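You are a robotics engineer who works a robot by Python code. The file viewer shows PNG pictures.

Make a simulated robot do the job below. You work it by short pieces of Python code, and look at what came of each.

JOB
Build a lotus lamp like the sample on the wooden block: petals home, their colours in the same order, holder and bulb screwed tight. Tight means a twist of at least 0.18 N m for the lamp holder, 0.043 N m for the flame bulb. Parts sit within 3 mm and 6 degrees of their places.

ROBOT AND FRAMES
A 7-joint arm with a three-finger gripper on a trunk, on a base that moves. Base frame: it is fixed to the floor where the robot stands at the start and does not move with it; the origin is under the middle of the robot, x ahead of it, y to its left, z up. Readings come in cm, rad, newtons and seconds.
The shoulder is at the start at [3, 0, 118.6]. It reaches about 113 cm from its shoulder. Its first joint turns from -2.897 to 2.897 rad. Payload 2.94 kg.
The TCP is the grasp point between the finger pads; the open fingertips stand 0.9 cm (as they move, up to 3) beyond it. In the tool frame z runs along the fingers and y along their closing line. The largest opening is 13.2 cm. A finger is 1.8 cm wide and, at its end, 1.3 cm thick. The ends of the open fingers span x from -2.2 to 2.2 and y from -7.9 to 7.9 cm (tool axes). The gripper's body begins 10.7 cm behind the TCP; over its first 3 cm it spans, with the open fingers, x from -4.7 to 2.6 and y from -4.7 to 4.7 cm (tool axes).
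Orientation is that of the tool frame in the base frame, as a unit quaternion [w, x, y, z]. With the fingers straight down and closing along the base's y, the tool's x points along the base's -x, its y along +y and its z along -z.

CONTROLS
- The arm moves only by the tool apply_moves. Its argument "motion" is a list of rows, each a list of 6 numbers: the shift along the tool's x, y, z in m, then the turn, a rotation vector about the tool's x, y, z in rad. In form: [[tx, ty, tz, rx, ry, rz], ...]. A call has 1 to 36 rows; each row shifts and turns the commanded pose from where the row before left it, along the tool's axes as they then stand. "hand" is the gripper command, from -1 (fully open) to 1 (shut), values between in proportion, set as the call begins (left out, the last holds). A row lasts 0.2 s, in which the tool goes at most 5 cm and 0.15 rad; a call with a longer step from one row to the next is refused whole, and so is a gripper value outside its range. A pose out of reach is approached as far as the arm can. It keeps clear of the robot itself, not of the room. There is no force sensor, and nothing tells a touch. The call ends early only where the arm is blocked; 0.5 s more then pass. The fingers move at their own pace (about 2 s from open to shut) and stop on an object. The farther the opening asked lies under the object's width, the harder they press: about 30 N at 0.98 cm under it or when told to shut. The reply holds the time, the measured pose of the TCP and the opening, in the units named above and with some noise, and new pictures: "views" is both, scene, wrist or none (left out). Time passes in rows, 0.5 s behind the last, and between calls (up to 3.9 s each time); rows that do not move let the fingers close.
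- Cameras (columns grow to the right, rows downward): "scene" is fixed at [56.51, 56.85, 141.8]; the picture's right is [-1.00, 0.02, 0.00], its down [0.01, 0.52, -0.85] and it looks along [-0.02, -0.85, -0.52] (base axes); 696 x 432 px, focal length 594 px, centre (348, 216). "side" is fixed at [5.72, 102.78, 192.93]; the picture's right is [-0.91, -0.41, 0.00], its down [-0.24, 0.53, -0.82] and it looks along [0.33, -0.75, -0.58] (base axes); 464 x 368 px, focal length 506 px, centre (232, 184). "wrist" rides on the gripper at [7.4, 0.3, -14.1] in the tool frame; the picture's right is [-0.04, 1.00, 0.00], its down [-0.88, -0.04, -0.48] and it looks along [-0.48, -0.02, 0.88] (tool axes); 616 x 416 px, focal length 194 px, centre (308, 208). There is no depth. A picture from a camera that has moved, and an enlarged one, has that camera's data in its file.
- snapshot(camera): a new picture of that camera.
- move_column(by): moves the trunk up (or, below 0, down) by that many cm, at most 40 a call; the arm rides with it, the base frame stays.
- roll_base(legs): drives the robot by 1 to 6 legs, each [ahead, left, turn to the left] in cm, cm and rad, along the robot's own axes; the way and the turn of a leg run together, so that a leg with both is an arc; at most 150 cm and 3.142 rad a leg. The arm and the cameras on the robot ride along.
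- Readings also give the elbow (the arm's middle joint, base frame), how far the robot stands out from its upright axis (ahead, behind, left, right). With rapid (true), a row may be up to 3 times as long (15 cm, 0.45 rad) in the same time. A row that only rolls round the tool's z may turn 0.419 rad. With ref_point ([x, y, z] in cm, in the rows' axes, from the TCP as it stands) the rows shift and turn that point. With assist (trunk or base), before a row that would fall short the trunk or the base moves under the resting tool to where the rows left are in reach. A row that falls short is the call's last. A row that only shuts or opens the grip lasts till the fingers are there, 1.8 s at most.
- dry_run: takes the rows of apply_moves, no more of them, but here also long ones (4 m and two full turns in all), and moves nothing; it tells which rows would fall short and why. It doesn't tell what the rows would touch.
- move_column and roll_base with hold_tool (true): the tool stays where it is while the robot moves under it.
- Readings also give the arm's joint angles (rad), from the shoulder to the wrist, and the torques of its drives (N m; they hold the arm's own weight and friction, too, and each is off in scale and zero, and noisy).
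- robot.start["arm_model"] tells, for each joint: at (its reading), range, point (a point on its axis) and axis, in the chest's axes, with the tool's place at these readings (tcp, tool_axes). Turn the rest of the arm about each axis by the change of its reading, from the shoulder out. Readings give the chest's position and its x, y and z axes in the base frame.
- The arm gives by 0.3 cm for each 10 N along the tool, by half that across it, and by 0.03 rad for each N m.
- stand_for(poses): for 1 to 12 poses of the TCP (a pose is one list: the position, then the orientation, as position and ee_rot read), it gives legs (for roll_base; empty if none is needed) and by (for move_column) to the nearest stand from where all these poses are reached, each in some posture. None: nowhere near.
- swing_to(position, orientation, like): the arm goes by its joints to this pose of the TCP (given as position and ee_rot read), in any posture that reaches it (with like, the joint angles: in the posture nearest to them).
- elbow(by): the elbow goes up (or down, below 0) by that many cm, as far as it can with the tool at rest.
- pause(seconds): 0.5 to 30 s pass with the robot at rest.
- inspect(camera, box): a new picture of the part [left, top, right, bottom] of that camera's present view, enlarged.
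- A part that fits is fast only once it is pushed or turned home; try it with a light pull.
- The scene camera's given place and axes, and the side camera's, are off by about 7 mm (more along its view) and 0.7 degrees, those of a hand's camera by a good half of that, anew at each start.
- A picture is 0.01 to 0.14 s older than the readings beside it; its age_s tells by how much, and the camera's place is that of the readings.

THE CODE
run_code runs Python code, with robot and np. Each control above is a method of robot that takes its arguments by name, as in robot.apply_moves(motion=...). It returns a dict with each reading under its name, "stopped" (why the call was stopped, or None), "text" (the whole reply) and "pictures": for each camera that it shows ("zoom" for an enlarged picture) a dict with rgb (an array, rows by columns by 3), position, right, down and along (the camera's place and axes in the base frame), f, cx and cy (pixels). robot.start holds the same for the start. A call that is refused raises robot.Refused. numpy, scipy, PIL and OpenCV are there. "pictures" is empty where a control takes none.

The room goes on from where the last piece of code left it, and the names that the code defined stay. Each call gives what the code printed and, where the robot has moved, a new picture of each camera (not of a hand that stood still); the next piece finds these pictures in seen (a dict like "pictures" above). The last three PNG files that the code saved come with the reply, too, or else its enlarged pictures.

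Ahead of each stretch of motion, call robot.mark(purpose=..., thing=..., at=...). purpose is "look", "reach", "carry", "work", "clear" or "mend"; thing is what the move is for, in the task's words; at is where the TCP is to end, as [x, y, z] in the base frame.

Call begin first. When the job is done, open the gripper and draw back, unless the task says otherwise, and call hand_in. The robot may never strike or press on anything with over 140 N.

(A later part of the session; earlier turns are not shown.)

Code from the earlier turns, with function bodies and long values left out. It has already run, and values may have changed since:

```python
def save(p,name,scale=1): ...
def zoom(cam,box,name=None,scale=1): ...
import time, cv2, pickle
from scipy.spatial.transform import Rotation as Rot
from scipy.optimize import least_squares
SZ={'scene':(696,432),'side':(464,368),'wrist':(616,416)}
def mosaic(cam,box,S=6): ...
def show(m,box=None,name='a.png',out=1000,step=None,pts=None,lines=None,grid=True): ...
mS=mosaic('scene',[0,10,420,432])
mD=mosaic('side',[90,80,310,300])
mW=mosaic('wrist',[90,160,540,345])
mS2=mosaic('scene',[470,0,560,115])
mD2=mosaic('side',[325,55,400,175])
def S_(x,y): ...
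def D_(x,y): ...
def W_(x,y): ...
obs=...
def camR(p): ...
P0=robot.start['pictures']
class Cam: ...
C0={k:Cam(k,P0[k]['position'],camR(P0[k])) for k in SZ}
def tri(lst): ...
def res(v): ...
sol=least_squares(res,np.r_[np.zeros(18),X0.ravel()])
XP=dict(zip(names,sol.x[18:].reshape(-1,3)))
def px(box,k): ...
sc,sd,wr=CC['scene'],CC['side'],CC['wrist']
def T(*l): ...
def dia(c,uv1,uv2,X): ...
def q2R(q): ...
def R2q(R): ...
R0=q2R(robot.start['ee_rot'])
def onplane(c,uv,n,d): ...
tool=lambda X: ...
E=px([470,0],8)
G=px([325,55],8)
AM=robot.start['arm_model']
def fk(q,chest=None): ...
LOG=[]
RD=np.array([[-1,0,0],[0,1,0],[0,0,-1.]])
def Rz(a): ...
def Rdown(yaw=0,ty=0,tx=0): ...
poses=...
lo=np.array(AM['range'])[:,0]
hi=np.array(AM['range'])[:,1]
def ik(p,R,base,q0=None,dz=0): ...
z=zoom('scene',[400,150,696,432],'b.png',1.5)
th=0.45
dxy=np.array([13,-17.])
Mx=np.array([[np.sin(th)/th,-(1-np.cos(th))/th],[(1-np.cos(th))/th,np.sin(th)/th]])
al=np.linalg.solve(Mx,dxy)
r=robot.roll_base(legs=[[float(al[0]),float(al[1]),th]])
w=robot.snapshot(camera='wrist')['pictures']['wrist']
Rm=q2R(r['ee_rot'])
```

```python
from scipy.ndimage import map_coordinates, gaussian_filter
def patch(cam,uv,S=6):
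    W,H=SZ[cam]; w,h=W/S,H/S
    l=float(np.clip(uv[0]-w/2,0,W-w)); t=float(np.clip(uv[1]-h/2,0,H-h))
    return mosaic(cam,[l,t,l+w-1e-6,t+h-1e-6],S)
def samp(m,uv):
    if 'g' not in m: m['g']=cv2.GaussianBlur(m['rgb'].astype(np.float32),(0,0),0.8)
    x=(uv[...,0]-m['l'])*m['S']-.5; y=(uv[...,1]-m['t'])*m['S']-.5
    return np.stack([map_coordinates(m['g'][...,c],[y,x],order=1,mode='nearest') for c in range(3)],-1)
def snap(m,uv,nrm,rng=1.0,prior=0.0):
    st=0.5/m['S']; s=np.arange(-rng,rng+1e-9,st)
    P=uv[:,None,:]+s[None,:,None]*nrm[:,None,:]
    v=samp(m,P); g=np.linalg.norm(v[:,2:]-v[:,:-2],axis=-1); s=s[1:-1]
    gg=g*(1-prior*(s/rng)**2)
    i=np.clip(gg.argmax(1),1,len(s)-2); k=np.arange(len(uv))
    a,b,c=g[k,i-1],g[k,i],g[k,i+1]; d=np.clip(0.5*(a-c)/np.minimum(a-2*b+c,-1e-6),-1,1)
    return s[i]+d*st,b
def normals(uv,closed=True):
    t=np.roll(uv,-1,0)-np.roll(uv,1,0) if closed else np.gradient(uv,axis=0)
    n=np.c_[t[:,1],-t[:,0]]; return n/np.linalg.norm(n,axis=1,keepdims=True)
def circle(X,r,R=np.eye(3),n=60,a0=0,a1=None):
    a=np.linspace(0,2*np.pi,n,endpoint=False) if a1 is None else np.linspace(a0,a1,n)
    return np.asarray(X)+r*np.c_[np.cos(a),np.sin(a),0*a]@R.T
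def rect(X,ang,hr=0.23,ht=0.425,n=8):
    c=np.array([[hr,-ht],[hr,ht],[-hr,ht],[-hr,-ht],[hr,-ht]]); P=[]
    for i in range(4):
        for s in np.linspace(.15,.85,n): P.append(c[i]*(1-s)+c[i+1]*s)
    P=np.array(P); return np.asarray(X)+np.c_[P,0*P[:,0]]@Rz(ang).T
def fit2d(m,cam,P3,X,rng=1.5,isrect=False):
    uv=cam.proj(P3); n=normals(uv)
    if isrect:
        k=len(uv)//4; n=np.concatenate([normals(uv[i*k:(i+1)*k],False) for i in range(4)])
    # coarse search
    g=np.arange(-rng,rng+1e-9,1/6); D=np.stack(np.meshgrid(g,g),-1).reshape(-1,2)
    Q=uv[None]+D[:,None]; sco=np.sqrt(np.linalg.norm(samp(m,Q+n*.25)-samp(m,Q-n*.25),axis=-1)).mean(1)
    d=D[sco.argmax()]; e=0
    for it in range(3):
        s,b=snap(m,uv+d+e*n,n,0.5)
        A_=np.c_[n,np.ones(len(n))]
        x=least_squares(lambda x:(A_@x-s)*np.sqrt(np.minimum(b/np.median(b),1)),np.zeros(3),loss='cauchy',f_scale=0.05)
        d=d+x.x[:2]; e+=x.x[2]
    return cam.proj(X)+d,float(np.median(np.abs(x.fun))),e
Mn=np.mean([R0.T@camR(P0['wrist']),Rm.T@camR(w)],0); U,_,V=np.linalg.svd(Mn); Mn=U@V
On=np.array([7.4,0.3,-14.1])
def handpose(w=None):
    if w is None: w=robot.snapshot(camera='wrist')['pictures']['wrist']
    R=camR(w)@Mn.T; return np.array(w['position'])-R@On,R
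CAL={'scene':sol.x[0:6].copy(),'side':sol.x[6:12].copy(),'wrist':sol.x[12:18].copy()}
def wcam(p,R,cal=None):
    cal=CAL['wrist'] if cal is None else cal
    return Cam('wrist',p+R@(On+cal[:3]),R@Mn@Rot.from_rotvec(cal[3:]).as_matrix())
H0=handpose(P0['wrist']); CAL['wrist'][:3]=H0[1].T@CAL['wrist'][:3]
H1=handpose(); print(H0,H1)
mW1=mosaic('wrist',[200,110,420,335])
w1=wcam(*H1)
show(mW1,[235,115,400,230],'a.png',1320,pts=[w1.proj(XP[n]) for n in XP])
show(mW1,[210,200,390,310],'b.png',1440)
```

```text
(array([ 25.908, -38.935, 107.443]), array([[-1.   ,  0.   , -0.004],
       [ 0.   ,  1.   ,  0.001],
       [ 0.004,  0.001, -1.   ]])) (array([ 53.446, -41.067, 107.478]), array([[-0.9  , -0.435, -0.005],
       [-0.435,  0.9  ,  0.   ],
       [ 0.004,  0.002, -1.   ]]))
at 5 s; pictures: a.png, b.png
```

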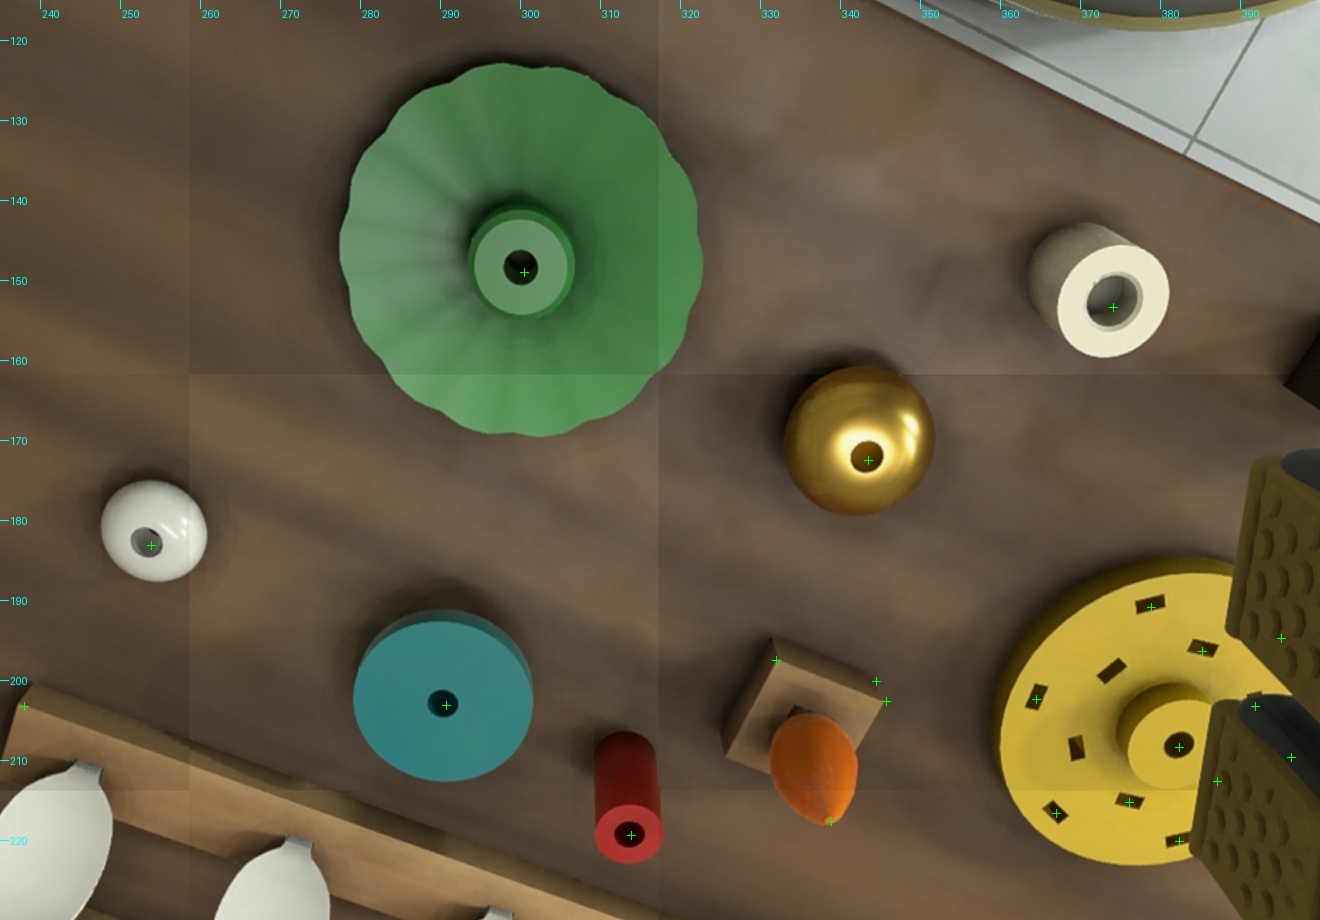

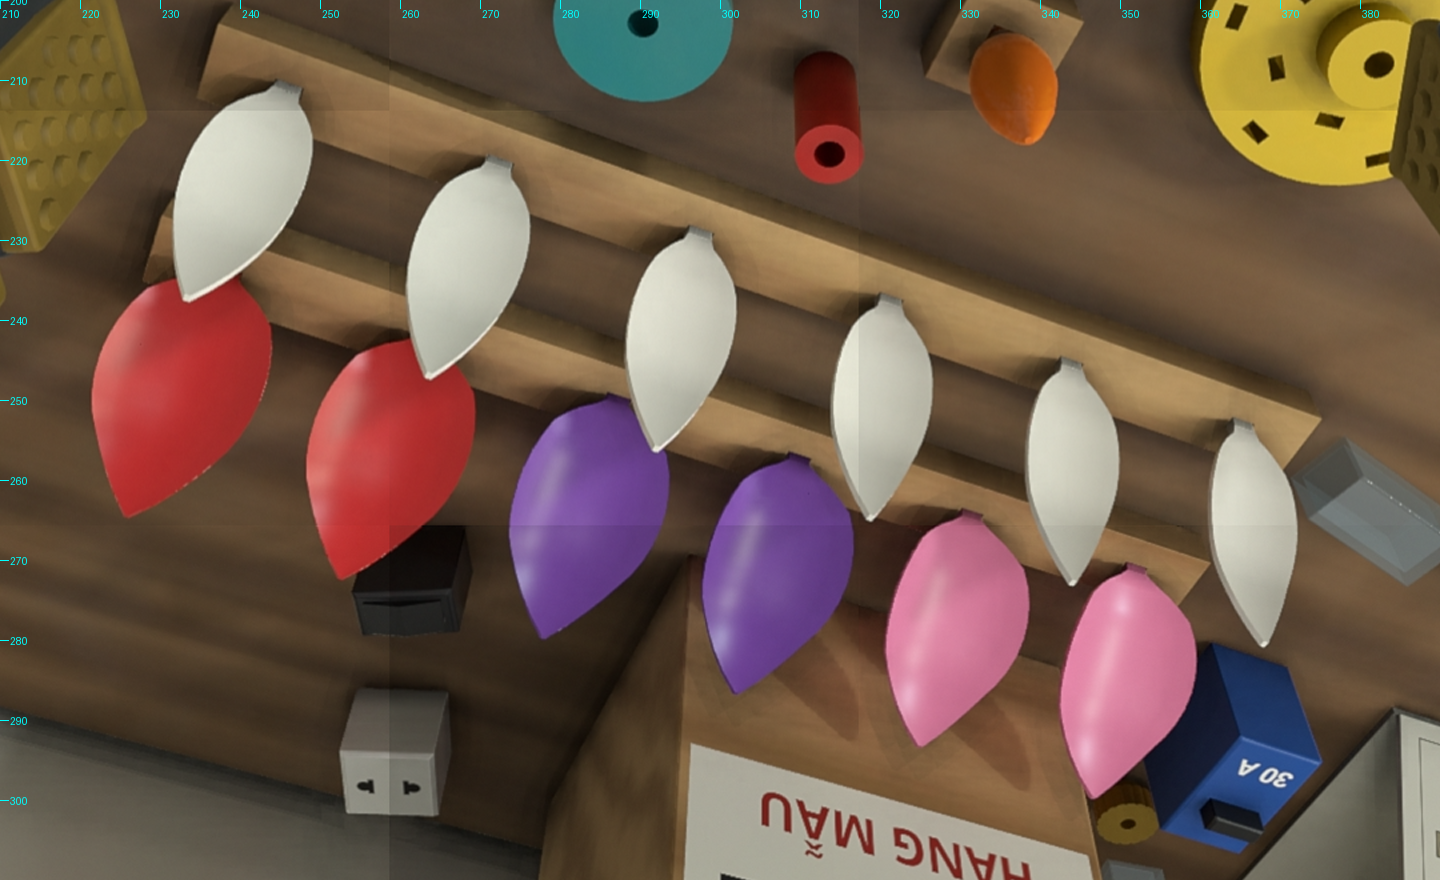

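```python
KF={0:H0,1:H1}
yc=XP['yel'].copy()
XP['i0']=2*np.r_[yc[:2],79.54]-XP['i3']; XP['i5']=2*np.r_[yc[:2],79.54]-XP['i2']
RAD=dict(white=.46,teal=.46,red=.46,green=.46,gold=.46,yel=.46,holder=1.41,rod=.29)
def feat3(n):
    X=XP[n]
    if n in RAD: return circle(X,RAD[n]),False
    c=XP['yel']; return rect(X,np.arctan2(X[1]-c[1],X[0]-c[0])),True
OBS=[]
def getcam(cn,k=None):
    return wcam(*KF[k]) if cn=='wrist' else C0[cn].adj(CAL[cn])
def addobs(m,cn,k,ns,rng=1.2,sig=0.04):
    c=getcam(cn,k)
    for n in ns:
        P3,isr=feat3(n); uv,q,e=fit2d(m,c,P3,XP[n],rng,isr)
        print(cn,k,n,np.round(uv-c.proj(XP[n]),2),round(q,3),round(e,2),end=' | ')
        OBS.append((cn,k,n,uv,sig))
    print()
holes=['white','teal','red','green','gold','holder']
addobs(mS,'scene',None,holes+['rod','o1','o2','o4','o5','i1','i2','i3','i4'])
addobs(mD,'side',None,holes+['yel','o0','o1','o2','o3','o4','o5','i0','i1','i2','i3','i4'])
addobs(mW,'wrist',0,holes+['yel','o0','o1','o2','o3','o4','o5','i0','i1','i2','i5'])
addobs(mW1,'wrist',1,holes+['yel','o0','o1','o5','i0','i1','i4','i5'])
OBS.append(('side',None,'rod',obs['rod']['side'],0.1))
for n,s in (('h_scr1','scr1'),('h_scr2','scr2')):
    XP[n]=H0[1].T@(XP[s]-H0[0])
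    for c in obs[s]: OBS.append((c,0,n,obs[s][c],0.08))
def BA(verbose=True,extra=None,kfs=(0.01,0.0003)):
    ns=sorted({o[2] for o in OBS}); ix={n:i for i,n in enumerate(ns)}
    ks=sorted({o[1] for o in OBS if o[1] is not None}); kx={k:i for i,k in enumerate(ks)}
    n3=18+3*len(ns)
    def res(v,split=False):
        X=v[18:n3].reshape(-1,3); K=v[n3:].reshape(-1,6)
        KP={k:(KF[k][0]+K[i,:3],KF[k][1]@Rot.from_rotvec(K[i,3:]).as_matrix()) for k,i in kx.items()}
        C={'scene':C0['scene'].adj(v[:6]),'side':C0['side'].adj(v[6:12])}
        CW={k:wcam(*KP[k],v[12:18]) for k in ks}
        r=[]
        for c,k,n,uv,s in OBS:
            x=X[ix[n]]
            if n.startswith('h_'): x=KP[k][0]+KP[k][1]@x
            r.append(((CW[k] if c=='wrist' else C[c]).proj(x)-uv)/s)
        if split: return r
        for i,s in enumerate((1,1,.6)):
            r+=[v[6*i:6*i+3]/(0.5*s),v[6*i+3:6*i+6]/(0.008*s)]
        r+=[(K[:,:3]/kfs[0]).ravel(),(K[:,3:]/kfs[1]).ravel()]
        zs=np.array([X[ix[n],2] for n in ns if n[0] in 'oi' and len(n)==2]); r.append((zs-zs.mean())/0.005)
        if extra: r.append(extra(lambda n:X[ix[n]]))
        return np.concatenate(r)
    v0=np.r_[CAL['scene'],CAL['side'],CAL['wrist'],np.array([XP[n] for n in ns]).ravel(),np.zeros(6*len(ks))]
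    s=least_squares(res,v0,loss='soft_l1',f_scale=1.5,x_scale='jac')
    for i,c in enumerate(('scene','side','wrist')): CAL[c]=s.x[6*i:6*i+6].copy()
    for n in ns: XP[n]=s.x[18+3*ix[n]:21+3*ix[n]].copy()
    cov=np.linalg.pinv(s.jac.T@s.jac); sd_=np.sqrt(np.diag(cov))
    global sc,sd
    sc,sd=getcam('scene'),getcam('side')
    if verbose:
        print('cost',s.cost,len(OBS)); 
        for i,c in enumerate(('scene','side','wrist')): print(c,CAL[c],sd_[6*i:6*i+6])
        for n in ns:
            if not(n[0] in 'oi' and len(n)==2 and n!='o0'): print(n,XP[n],sd_[18+3*ix[n]:21+3*ix[n]])
        for o,r in zip(OBS,res(s.x,True)):
            if np.linalg.norm(r)>3: print('bad',o[:3],r*o[4])
    return s
s=BA()
mS3=mosaic('scene',[300,0,400,110]); mD3=mosaic('side',[245,50,320,155])
show(mS3,None,'a.png',880); show(mD3,None,'b.png',1050); show(mW,[140,160,460,300],'c.png',1600)
```

```text
scene None white [-0.05 -0.05] 0.01 0.04 | scene None teal [-0.08 -0.05] 0.011 0.04 | scene None red [-0.07 -0.02] 0.009 0.05 | scene None green [-0.02 -0.01] 0.01 0.04 | scene None gold [-0.05 -0.01] 0.008 0.05 | scene None holder [-0.04 -0.06] 0.009 -0.01 | scene None rod [-0.07 -0.  ] 0.019 -0.05 | scene None o1 [-0.06 -0.04] 0.016 0.02 | scene None o2 [-0.04 -0.01] 0.01 0.03 | scene None o4 [-0.02 -0.06] 0.015 0.02 | scene None o5 [-0.06 -0.03] 0.016 0.02 | scene None i1 [ 0.01 -0.03] 0.009 0.02 | scene None i2 [-0.09 -0.01] 0.012 0.02 | scene None i3 [-0.08 -0.05] 0.023 0.01 | scene None i4 [-0.04 -0.  ] 0.014 0.02 | 
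side None white [-0.01 -0.01] 0.011 0.03 | side None teal [-0.02 -0.01] 0.009 0.02 | side None red [-0.02  0.  ] 0.01 0.03 | side None green [-0.02  0.01] 0.01 0.02 | side None gold [-0.04 -0.  ] 0.011 0.03 | side None holder [-0.03 -0.03] 0.013 -0.01 | side None yel [-0.03 -0.01] 0.01 0.03 | side None o0 [-0.04  0.01] 0.016 0.01 | side None o1 [-0.01 -0.03] 0.012 0.01 | side None o2 [-0.03 -0.02] 0.011 0.01 | side None o3 [-0.04 -0.05] 0.014 0.01 | side None o4 [ 0.01 -0.04] 0.008 0.01 | side None o5 [-0.   -0.03] 0.014 0.01 | side None i0 [-0.03 -0.02] 0.008 0.01 | side None i1 [-0.02 -0.01] 0.009 0.01 | side None i2 [-0.04 -0.02] 0.012 0.01 | side None i3 [-0.02 -0.04] 0.017 0.01 | side None i4 [-0.02 -0.01] 0.011 0.01 | 
wrist 0 white [0.01 0.  ] 0.006 0.06 | wrist 0 teal [-0.05 -0.  ] 0.008 0.07 | wrist 0 red [-0.01  0.  ] 0.009 0.07 | wrist 0 green [-0.06  0.06] 0.009 0.07 | wrist 0 gold [-0.05  0.06] 0.01 0.06 | wrist 0 holder [-0.04  0.11] 0.018 -0.03 | wrist 0 yel [-0.04  0.01] 0.011 0.08 | wrist 0 o0 [ 0.02 -0.03] 0.011 0.05 | wrist 0 o1 [-0.03 -0.  ] 0.016 0.07 | wrist 0 o2 [-0.01 -0.  ] 0.013 0.05 | wrist 0 o3 [-0.02  0.02] 0.01 0.05 | wrist 0 o4 [ 0.01 -0.06] 0.014 0.07 | wrist 0 o5 [-0.02 -0.03] 0.017 0.05 | wrist 0 i0 [-0.01  0.  ] 0.007 0.05 | wrist 0 i1 [-0.02  0.  ] 0.017 0.04 | wrist 0 i2 [-0.01 -0.01] 0.014 0.07 | wrist 0 i5 [-0.04 -0.  ] 0.014 0.05 | 
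wrist 1 white [-0.63 -0.41] 0.008 0.02 | wrist 1 teal [-0.5  -0.29] 0.006 0.06 | wrist 1 red [-0.35 -0.19] 0.009 0.06 | wrist 1 green [-0.48 -0.72] 0.008 0.05 | wrist 1 gold [-0.25 -0.54] 0.008 0.06 | wrist 1 holder [-0.1 -0.7] 0.009 -0.07 | wrist 1 yel [-0.12 -0.34] 0.01 0.06 | wrist 1 o0 [-0.1  -0.36] 0.014 0.04 | wrist 1 o1 [-0.16 -0.45] 0.016 0.04 | wrist 1 o5 [-0.17 -0.27] 0.011 0.05 | wrist 1 i0 [-0.11 -0.38] 0.007 0.05 | wrist 1 i1 [-0.05 -0.42] 0.016 0.03 | wrist 1 i4 [-0.1  -0.28] 0.026 0.03 | wrist 1 i5 [-0.17 -0.32] 0.014 0.04 | 
cost 8.567700092136096 69
scene [ 0.125 -0.203 -0.138 -0.006  0.02  -0.006] [0.154 0.162 0.25  0.001 0.003 0.002]
side [-0.13  -0.23   0.31  -0.     0.006  0.008] [0.308 0.353 0.344 0.001 0.003 0.002]
wrist [-0.47  -0.161  0.054 -0.002  0.002  0.004] [0.227 0.226 0.252 0.001 0.002 0.003]
gold [ 56.078 -31.473  80.908] [0.176 0.2   0.319]
green [ 55.262 -41.958  80.214] [0.207 0.236 0.323]
h_scr1 [ -1.894   4.384 -12.766] [0.21  0.218 0.256]
h_scr2 [  1.536   4.325 -12.746] [0.215 0.219 0.256]
holder [ 49.867 -27.804  81.509] [0.163 0.182 0.316]
o0 [ 60.965 -22.821  79.704] [0.155 0.178 0.32 ]
red [ 68.456 -33.088  82.927] [0.192 0.221 0.316]
rod [59.254  1.575 98.483] [0.099 0.131 0.285]
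teal [ 67.482 -39.424  81.12 ] [0.208 0.241 0.321]
white [ 66.48  -48.843  80.119] [0.234 0.272 0.327]
yel [ 60.289 -18.661  80.912] [0.143 0.164 0.317]
at 5 s; pictures: a.png, b.png, c.png
```

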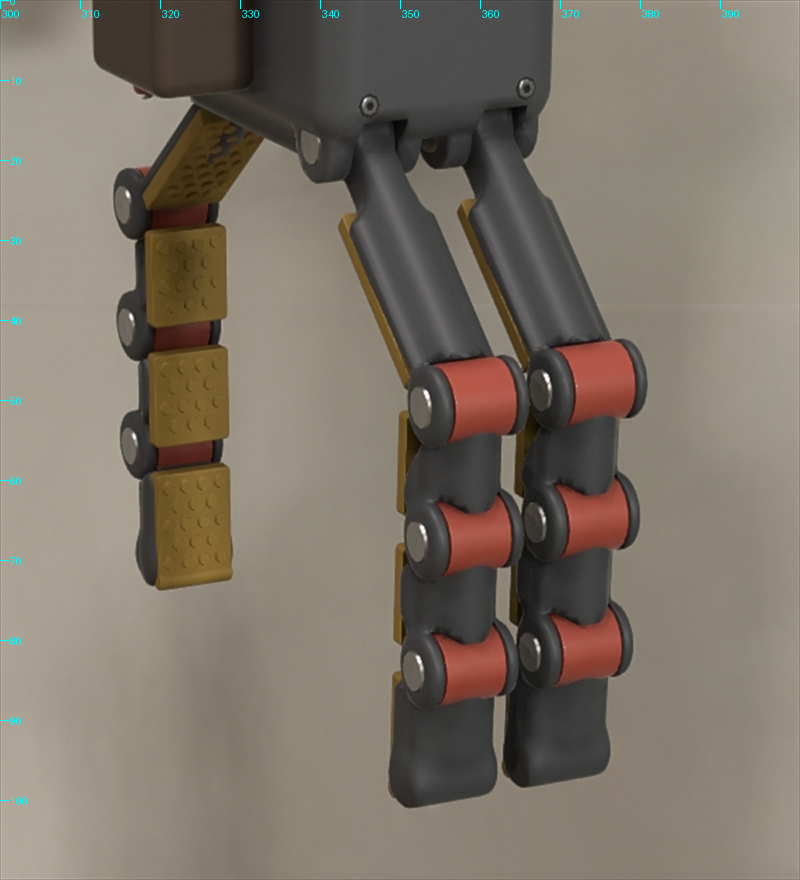

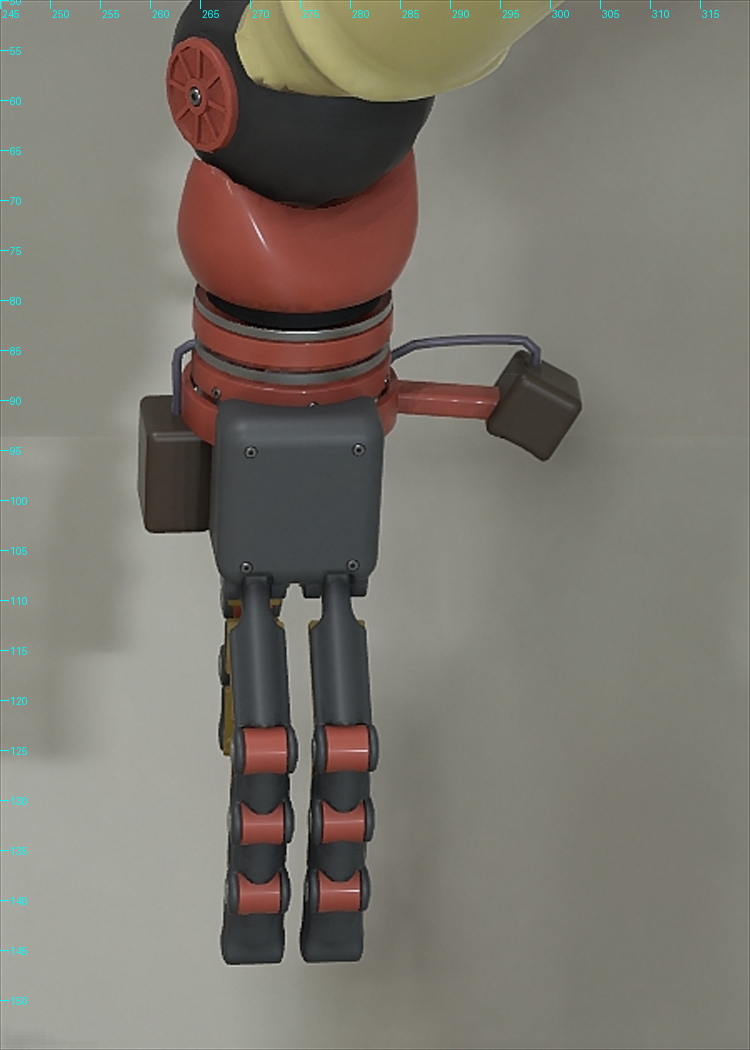

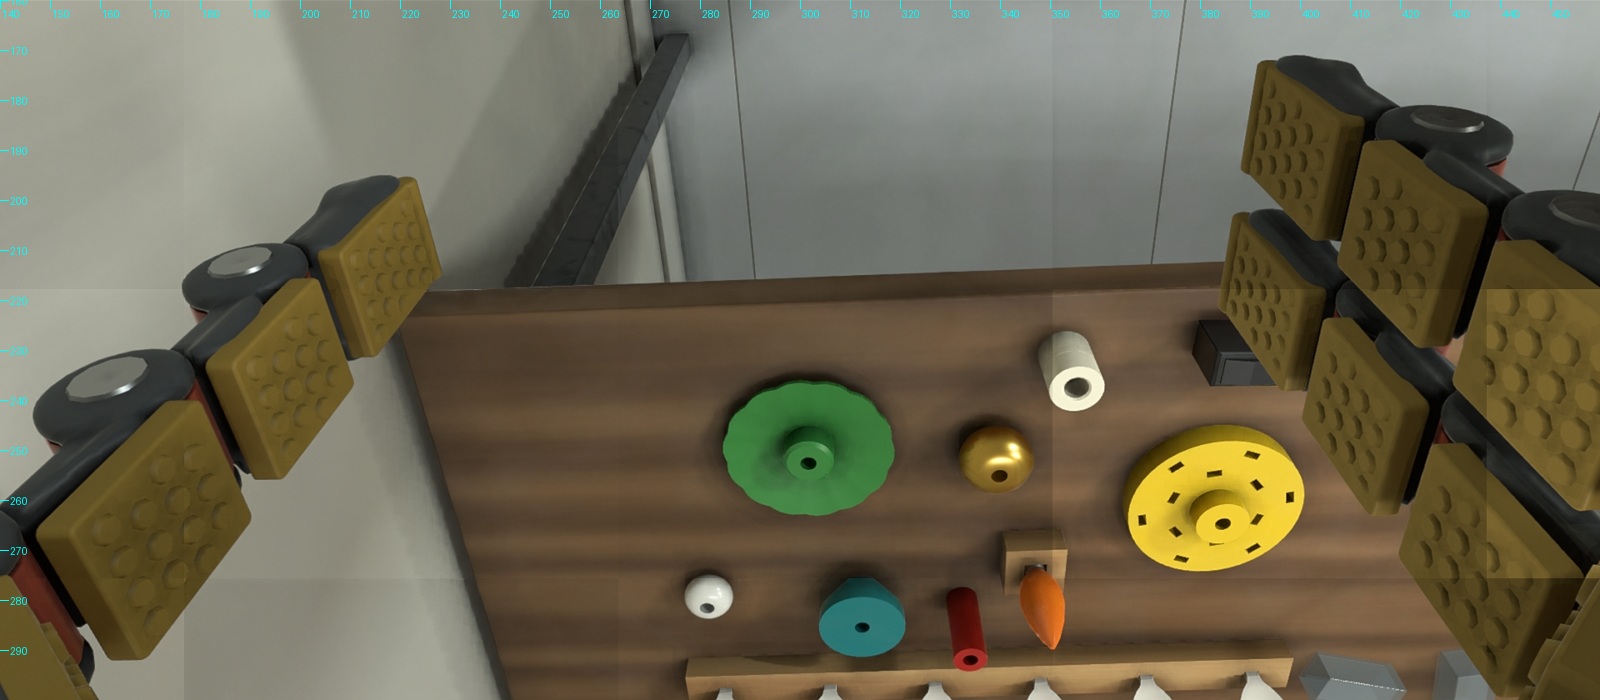

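```python
RY=Rot.from_rotvec([-np.pi/2,0,0]).as_matrix()
XP['h_scr3']=XP['h_scr1']+[0,0,-4.0]; XP['h_scr4']=XP['h_scr2']+[0,0,-4.0]
OBS=[o for o in OBS if not o[2].startswith('h_')]
def addscrew(m,cn,k,n,uv=None,rng=1.0):
    c=getcam(cn); p,R=KF[k]; X=p+R@XP[n]
    if uv is not None:
        d=c.ray(uv); X=c.pos+d*np.linalg.norm(X-c.pos)
    u,q,e=fit2d(m,c,circle(X,0.185,R@RY,40),X,rng)
    print(cn,k,n,np.round(u-c.proj(X),2),round(q,3),round(e,2),end=' | '); OBS.append((cn,k,n,u,0.06))
E1=px([300,0],8); G1=px([245,50],10)
addscrew(mS2,'scene',0,'h_scr1',E(362,138.5),.3); addscrew(mS2,'scene',0,'h_scr2',E(540,139.5),.3)
addscrew(mS3,'scene',1,'h_scr1',E1(369.5,104.5),.3); addscrew(mS3,'scene',1,'h_scr2',E1(526,88),.3)
for n,p in zip('1234',[(180.5,554.5),(272,571.5),(194,458),(286.5,474.5)]): addscrew(mD2,'side',0,'h_scr'+n,G(*p),.3)
for n,p in zip('1234',[(246,568),(352.5,565.5),(250.5,452.5),(359,450)]): addscrew(mD3,'side',1,'h_scr'+n,G1(*p),.3)
print()
def extra(X):
    a,b,c,d=[X('h_scr'+i) for i in '1234']
    return np.array([(a[0]+b[0])/2/.04,(c[0]+d[0])/2/.04,(a[1]-b[1])/.01,(a[2]-b[2])/.01,(c[1]-d[1])/.01,(c[2]-d[2])/.01,(a[1]-c[1])/.02])
s=BA(extra=extra)
# check with thumb pad / pins
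p,R=KF[1]; w1=getcam('wrist',1); Wf=px([140,160],5)
tl=lambda X:(X-p)@R
for a,b in [((413,178),(232,581)),((441,276),(161,589)),((376,355),(158,471)),((335,253),(228,464))]:
    X,e=T((w1,Wf(*a)),(sc,E1(*b))); print(tl(X),e)
p_,R_=KF[0]
for a,b in [((123,204),(198,222)),((126,326),(182,350)),((129,445),(165,461)),((421,406),(337,438)),((417,540),(314,576)),((413,675),(292,711)),((310,148),(301,180))]:
    c0=Cam('scene',(sc.pos-p_)@R_,R_.T@sc.R); c1=Cam('scene',(sc.pos-p)@R,R.T@sc.R)
    print(onplane(c1,E1(*a),[1,0,0],-1.12 if a[0]<200 else -2.42),onplane(c0,E(*b),[1,0,0],-1.12 if a[0]<200 else -2.42))
wt=wcam(np.zeros(3),np.eye(3))
print(onplane(wt,Wf(240,261),[1,0,0],1.12),onplane(wt,Wf(107,376),[1,0,0],1.12),onplane(wt,Wf(1447,120),[1,0,0],2.42))
```

```text
scene 0 h_scr1 [-0.15 -0.13] 0.039 0.18 | scene 0 h_scr2 [-0.11 -0.12] 0.04 0.18 | scene 1 h_scr1 [-0.24 -0.08] 0.033 0.33 | scene 1 h_scr2 [-0.2 -0.2] 0.038 0.3 | side 0 h_scr1 [-0.06 -0.24] 0.033 0.55 | side 0 h_scr2 [-0.09 -0.22] 0.048 0.54 | side 0 h_scr3 [-0.02 -0.18] 0.024 0.58 | side 0 h_scr4 [-0.01 -0.23] 0.037 0.58 | side 1 h_scr1 [-0.07 -0.21] 0.021 0.53 | side 1 h_scr2 [-0.1  -0.22] 0.016 0.52 | side 1 h_scr3 [-0.16 -0.37] 0.07 0.36 | side 1 h_scr4 [-0.14 -0.4 ] 0.023 0.38 | 
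cost 15.563129675888062 77
scene [ 0.121 -0.385 -0.062 -0.007  0.021 -0.004] [0.099 0.152 0.256 0.001 0.001 0.001]
side [-0.189 -0.403  0.431 -0.001  0.006  0.011] [0.275 0.285 0.335 0.001 0.001 0.001]
wrist [-0.298 -0.256  0.114 -0.001  0.002  0.006] [0.057 0.243 0.256 0.001 0.001 0.001]
gold [ 55.954 -31.612  80.789] [0.104 0.181 0.32 ]
green [ 55.118 -42.108  80.072] [0.114 0.219 0.323]
h_scr1 [ -1.714   4.141 -12.639] [0.029 0.217 0.257]
h_scr2 [  1.709   4.143 -12.632] [0.03  0.217 0.256]
h_scr3 [ -1.718   4.137 -16.69 ] [0.031 0.218 0.254]
h_scr4 [  1.715   4.137 -16.69 ] [0.031 0.218 0.254]
holder [ 49.744 -27.922  81.398] [0.08  0.174 0.318]
o0 [ 60.858 -22.966  79.605] [0.111 0.148 0.322]
red [ 68.338 -33.263  82.81 ] [0.147 0.177 0.317]
rod [59.182  1.388 98.408] [0.084 0.099 0.289]
teal [ 67.353 -39.601  80.989] [0.151 0.2   0.322]
white [ 66.335 -49.03   79.967] [0.159 0.233 0.326]
yel [ 60.192 -18.803  80.816] [0.104 0.134 0.32 ]
[ 0.809 -7.099  0.367] [[0.07, -0.12], [-0.25, -0.17]]
[-0.984 -7.043  0.266] [[0.08, -0.13], [-0.26, -0.2]]
[-0.863 -7.086 -2.262] [[-0.11, 0.21], [0.42, 0.4]]
[ 0.85  -7.198 -2.213] [[-0.03, 0.05], [0.11, 0.09]]
[-1.12  -8.277 -7.869] [-1.12  -8.07  -7.948]
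[-1.12  -8.239 -5.257] [-1.12  -7.923 -5.224]
[-1.12  -8.196 -2.643] [-1.12  -8.037 -2.73 ]
[-2.42   7.741 -7.899] [-2.42   7.79  -8.006]
[-2.42   7.658 -5.285] [-2.42   7.724 -5.328]
[-2.42   7.572 -2.566] [-2.42   7.689 -2.633]
[ -2.42    3.107 -11.663] [ -2.42    3.129 -11.605]
[ 1.12  -8.107 -2.821] [ 1.12  -8.206 -5.344] [ 2.42   7.276 -3.013]
at 5 s; pictures: none, as the robot has not moved
```

```python
XP.update({'h_pT+':np.array([1.12,-8,-2.6]),'h_pT-':np.array([-1.12,-8,-2.6]),'h_pF+':np.array([2.42,8,-2.6]),'h_pF-':np.array([-2.42,8,-2.6]),
 'h_qT+':np.array([1.12,-8,-5.3]),'h_qT-':np.array([-1.12,-8,-5.3])})
OBS+=[('wrist',0,'h_pT+',Wf(240,261),.3),('wrist',0,'h_pF+',Wf(1447,120),.3),('wrist',0,'h_qT+',Wf(107,376),.3),
 ('scene',1,'h_pT-',E1(129,445),.12),('scene',0,'h_pT-',E(165,461),.2),('scene',1,'h_qT-',E1(126,326),.12),('scene',0,'h_qT-',E(182,350),.2),('scene',1,'h_pF-',E1(413,675),.12),('scene',0,'h_pF-',E(292,711),.12)]
extra0=extra
def extra(X):
    a,b,c,d,e,f=[X('h_'+n) for n in ('pT+','pT-','pF+','pF-','qT+','qT-')]; mx=np.array([-1,1,1])
    return np.r_[extra0(X),(a-b*mx)/.02,(c-d*mx)/.02,(e-f*mx)/.02,(c[0]-a[0]-1.3)/.05,(a[1]+c[1])/.05,(a[2]-c[2])/.05,(a[0]-e[0])/.02,(a[0]-1.1)/.1]
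s=BA(extra=extra)
# ---------- motion helper
from scipy.spatial.transform import Slerp
class St: pass
ST=St(); ST.p,ST.R=KF[1][0].copy(),KF[1][1].copy()
def plan(wps,p=None,R=None,acc=45.,wmax=0.68):
    """wps: list of (pos,R or None,speed cm/s,blend cm). returns list of poses, one a row"""
    p=ST.p if p is None else p; R=ST.R if R is None else R
    Ps=[np.array(p,float)]; Rs=[R]; V=[]; Bl=[0]
    for w in wps:
        Ps.append(np.array(w[0],float)); Rs.append(Rs[-1] if w[1] is None else w[1]); V.append(w[2]); Bl.append(w[3] if len(w)>3 else 0)
    n=len(V); Ls=[]; rv=[]
    for i in range(n):
        rv.append(Rot.from_matrix(Rs[i].T@Rs[i+1]).as_rotvec())
        Ls.append(max(np.linalg.norm(Ps[i+1]-Ps[i]),np.linalg.norm(rv[-1])*8,1e-4))
    S=np.r_[0,np.cumsum(Ls)]; N=1500; s=np.linspace(0,S[-1],N)
    def ramp(x,b): # smoothed max(x,0)
        return np.maximum(x,0) if b<=0 else np.where(x<-b,0,np.where(x>b,x,(x+b)**2/(4*b)))
    bl=[0]+[min(Bl[i],Ls[i-1]*.999 if i==1 else Ls[i-1]*.6,Ls[i]*.999 if i==n-1 else Ls[i]*.6) for i in range(1,n)]+[0]
    fr=[(ramp(s-S[i],bl[i])-ramp(s-S[i+1],bl[i+1]))/Ls[i] for i in range(n)]
    P=Ps[0]+sum(f[:,None]*(Ps[i+1]-Ps[i]) for i,f in enumerate(fr))
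    Q=Rot.from_matrix(np.repeat(Rs[0][None],N,0))
    for i,f in enumerate(fr): Q=Q*Rot.from_rotvec(f[:,None]*rv[i])
    dl=np.linalg.norm(np.diff(P,axis=0),axis=1); da=(Q[:-1].inv()*Q[1:]).magnitude(); ds=s[1]
    seg=np.clip(np.searchsorted(S,s[:-1]+ds/2)-1,0,n-1)
    v=np.minimum(np.array(V)[seg]*ds/np.maximum(dl,1e-9),wmax*ds/np.maximum(da,1e-9)); v=np.minimum(v,40)
    v=np.r_[0,np.minimum(v[:-1],v[1:]),0]
    for i in range(1,n):
        if bl[i]==0:
            a=(Ps[i]-Ps[i-1])/Ls[i-1]; b=(Ps[i+1]-Ps[i])/Ls[i]
            if np.linalg.norm(a-b)>.3: v[int(round(S[i]/ds))]=0.3
    for i in range(1,N): v[i]=min(v[i],np.sqrt(v[i-1]**2+2*acc*ds))
    for i in range(N-2,-1,-1): v[i]=min(v[i],np.sqrt(v[i+1]**2+2*acc*ds))
    t=np.r_[0,np.cumsum(2*ds/(v[:-1]+v[1:]))]; k=int(np.ceil(t[-1]/0.2)); tt=np.linspace(0,t[-1],k+1)[1:]
    ii=np.interp(tt,t,np.arange(N)); sl=Slerp(np.arange(N),Q)
    return [(np.array([np.interp(j,np.arange(N),P[:,c]) for c in range(3)]),sl(min(j,N-1)).as_matrix()) for j in ii]
def torows(poses,p=None,R=None):
    p=ST.p if p is None else p; R=ST.R if R is None else R; rows=[]
    for p2,R2 in poses:
        rows.append([float(x) for x in np.r_[R.T@(p2-p)/100,Rot.from_matrix(R.T@R2).as_rotvec()]]); p,R=p2,R2
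    return rows
def hcmd(gap): return float(np.clip(1-2*gap/13.2,-1,1))
HIST=[]
def run(poses,gap=None,quiet=False):
    for i in range(0,len(poses),36):
        ch=poses[i:i+36]; kw={} if gap is None else {'hand':hcmd(gap)}
        r=robot.apply_moves(motion=torows(ch),views='wrist',**kw)
        ST.p,ST.R=ch[-1][0].copy(),ch[-1][1].copy()
        ST.hp,ST.hR=handpose(r['pictures']['wrist']); ST.r=r
        ST.ep=ST.hp-ST.p; ST.eR=Rot.from_matrix(ST.hR@ST.R.T).as_rotvec()
        HIST.append(dict(p=ST.p,R=ST.R,hp=ST.hp,hR=ST.hR,w=camR(r['pictures']['wrist']),**{k:v for k,v in r.items() if k not in('pictures',)}))
        if not quiet or r['stopped']: print('t',r['time'],'rows',len(ch),'hand',ST.hp,'err',ST.ep,'rot err mrad',np.round(ST.eR*1000,1),'gap',r['finger_gap'],'q',r['joint angles'],'tq',r['joint torques'],'STOP '+str(r['stopped']) if r['stopped'] else '')
        if r['stopped']: print(r['text']); raise RuntimeError('stopped')
    return r
def go(wps,gap=None,**k): return run(plan(wps),gap,**k)
def grip(gap,n=1,**k): return run([(ST.p,ST.R)]*n,gap,**k)
def dry(wps): 
    rows=torows(plan(wps)); print(len(rows),robot.dry_run(motion=rows[:36])['text'])
Rg=Rdown(0,np.radians(16)); print(Rg)
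gc=XP['gold']-[0,0,1.33]
pre=gc-Rg[:,2]*2.2+[0,0,5]
dry([(pre+[0,0,6],Rg,20,4),(pre,Rg,12)])
```

```text
cost 28.717256725575727 86
scene [ 0.019 -0.606 -0.04  -0.008  0.022 -0.004] [0.09  0.074 0.24  0.001 0.001 0.001]
side [ 0.066 -0.829  0.129 -0.001  0.007  0.012] [0.147 0.149 0.262 0.001 0.001 0.001]
wrist [-0.3    0.099  0.026 -0.001  0.001  0.007] [0.023 0.038 0.237 0.001 0.001 0.001]
gold [ 55.783 -31.357  81.096] [0.027 0.044 0.241]
green [ 54.942 -41.797  80.379] [0.028 0.049 0.243]
h_pF+ [ 2.312  7.841 -2.748] [0.031 0.034 0.237]
h_pF- [-2.342  7.837 -2.729] [0.023 0.038 0.236]
h_pT+ [ 1.045 -7.86  -2.776] [0.028 0.04  0.239]
h_pT- [-1.044 -7.863 -2.783] [0.03  0.044 0.239]
h_qT+ [ 1.043 -7.958 -5.333] [0.032 0.054 0.241]
h_qT- [-1.027 -7.955 -5.339] [0.035 0.058 0.24 ]
h_scr1 [ -1.693   4.487 -12.747] [0.022 0.062 0.236]
h_scr2 [  1.711   4.489 -12.74 ] [0.024 0.062 0.236]
h_scr3 [ -1.696   4.482 -16.774] [0.026 0.065 0.236]
h_scr4 [  1.717   4.481 -16.775] [0.027 0.065 0.236]
holder [ 49.61  -27.68   81.702] [0.025 0.042 0.24 ]
o0 [ 60.671 -22.763  79.921] [0.031 0.043 0.24 ]
red [ 68.101 -33.013  83.107] [0.033 0.045 0.241]
rod [59.022  1.476 98.645] [0.041 0.083 0.243]
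teal [ 67.116 -39.317  81.293] [0.034 0.049 0.243]
white [ 66.095 -48.697  80.273] [0.036 0.056 0.245]
yel [ 60.013 -18.621  81.125] [0.031 0.042 0.24 ]
bad ('scene', 0, 'h_qT-') [-0.229 -0.568]
[[-0.961  0.    -0.276]
 [ 0.     1.     0.   ]
 [ 0.276  0.    -0.961]]
9 every row is in reach
at 5 s; pictures: scene, wrist, side
```

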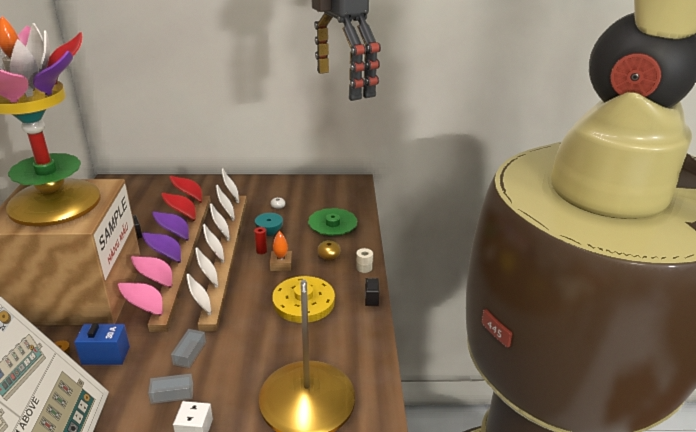

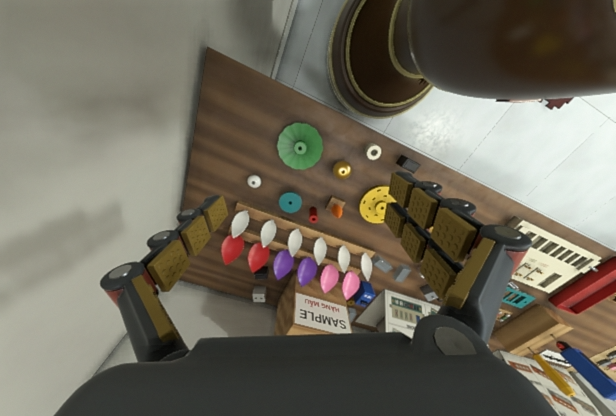

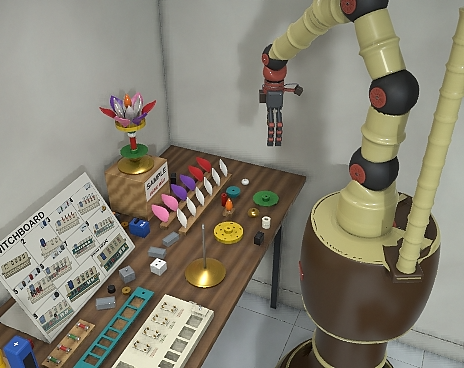

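```python
robot.mark(purpose='reach',thing='gold bead',at=[55.8+.6,-31.4,81.9])
r=go([(pre+[0,0,6],Rg,20,4),(pre,Rg,12)],gap=6.2)
print(r['text'])
def newkf():
    k=max(KF)+1; KF[k]=handpose(); return k
k=newkf()
mW2=mosaic('wrist',[150,60,480,320])
w2=getcam('wrist',k)
show(mW2,None,'a.png',1400,pts=[w2.proj(XP[n]) for n in XP if not n.startswith('h_')])
mS4=mosaic('scene',[270,120,386,275]); show(mS4,None,'b.png',1085)
mD4=mosaic('side',[205,110,282,230]); show(mD4,None,'c.png',1080)
```

```text
t 7.5 rows 9 hand [ 56.299 -31.052  87.066] err [-0.09   0.305  0.185] rot err mrad [-0.9 -2.8 -2.5] gap 6.25 q [0.763, 0.312, 0.686, 1.686, -0.124, 0.721, -0.206] tq [0.19, -23.58, -16.02, -6.52, -0.22, 0.62, -0.03] 
time: 7.5
position: [56.32, -31.09, 87.25]
ee_rot: [-0.138, 0.002, 0.99, 0.0]
finger_gap: 6.25
joint angles: [0.763, 0.312, 0.686, 1.686, -0.124, 0.721, -0.206]
joint torques: [0.19, -23.58, -16.02, -6.52, -0.22, 0.62, -0.03]
elbow: [41.99, -24.28, 148.5]
joints allow a turn about the tool's z of: [3.142, -2.793]
trunk travel left (down, up): [-25.0, 29.0]
robot x, y, heading: [13.25, -17.07, 0.449]
stands out: [46.0, 27.0, 27.1, 41.1]
chest position: [13.55, -17.06, 118.49]
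chest axes: [[0.9002, 0.4354, -0.0033], [-0.4354, 0.9002, 0.0018], [0.0038, -0.0002, 1.0]]
at 8 s; pictures: scene, wrist, side, a.png, b.png, c.png
```

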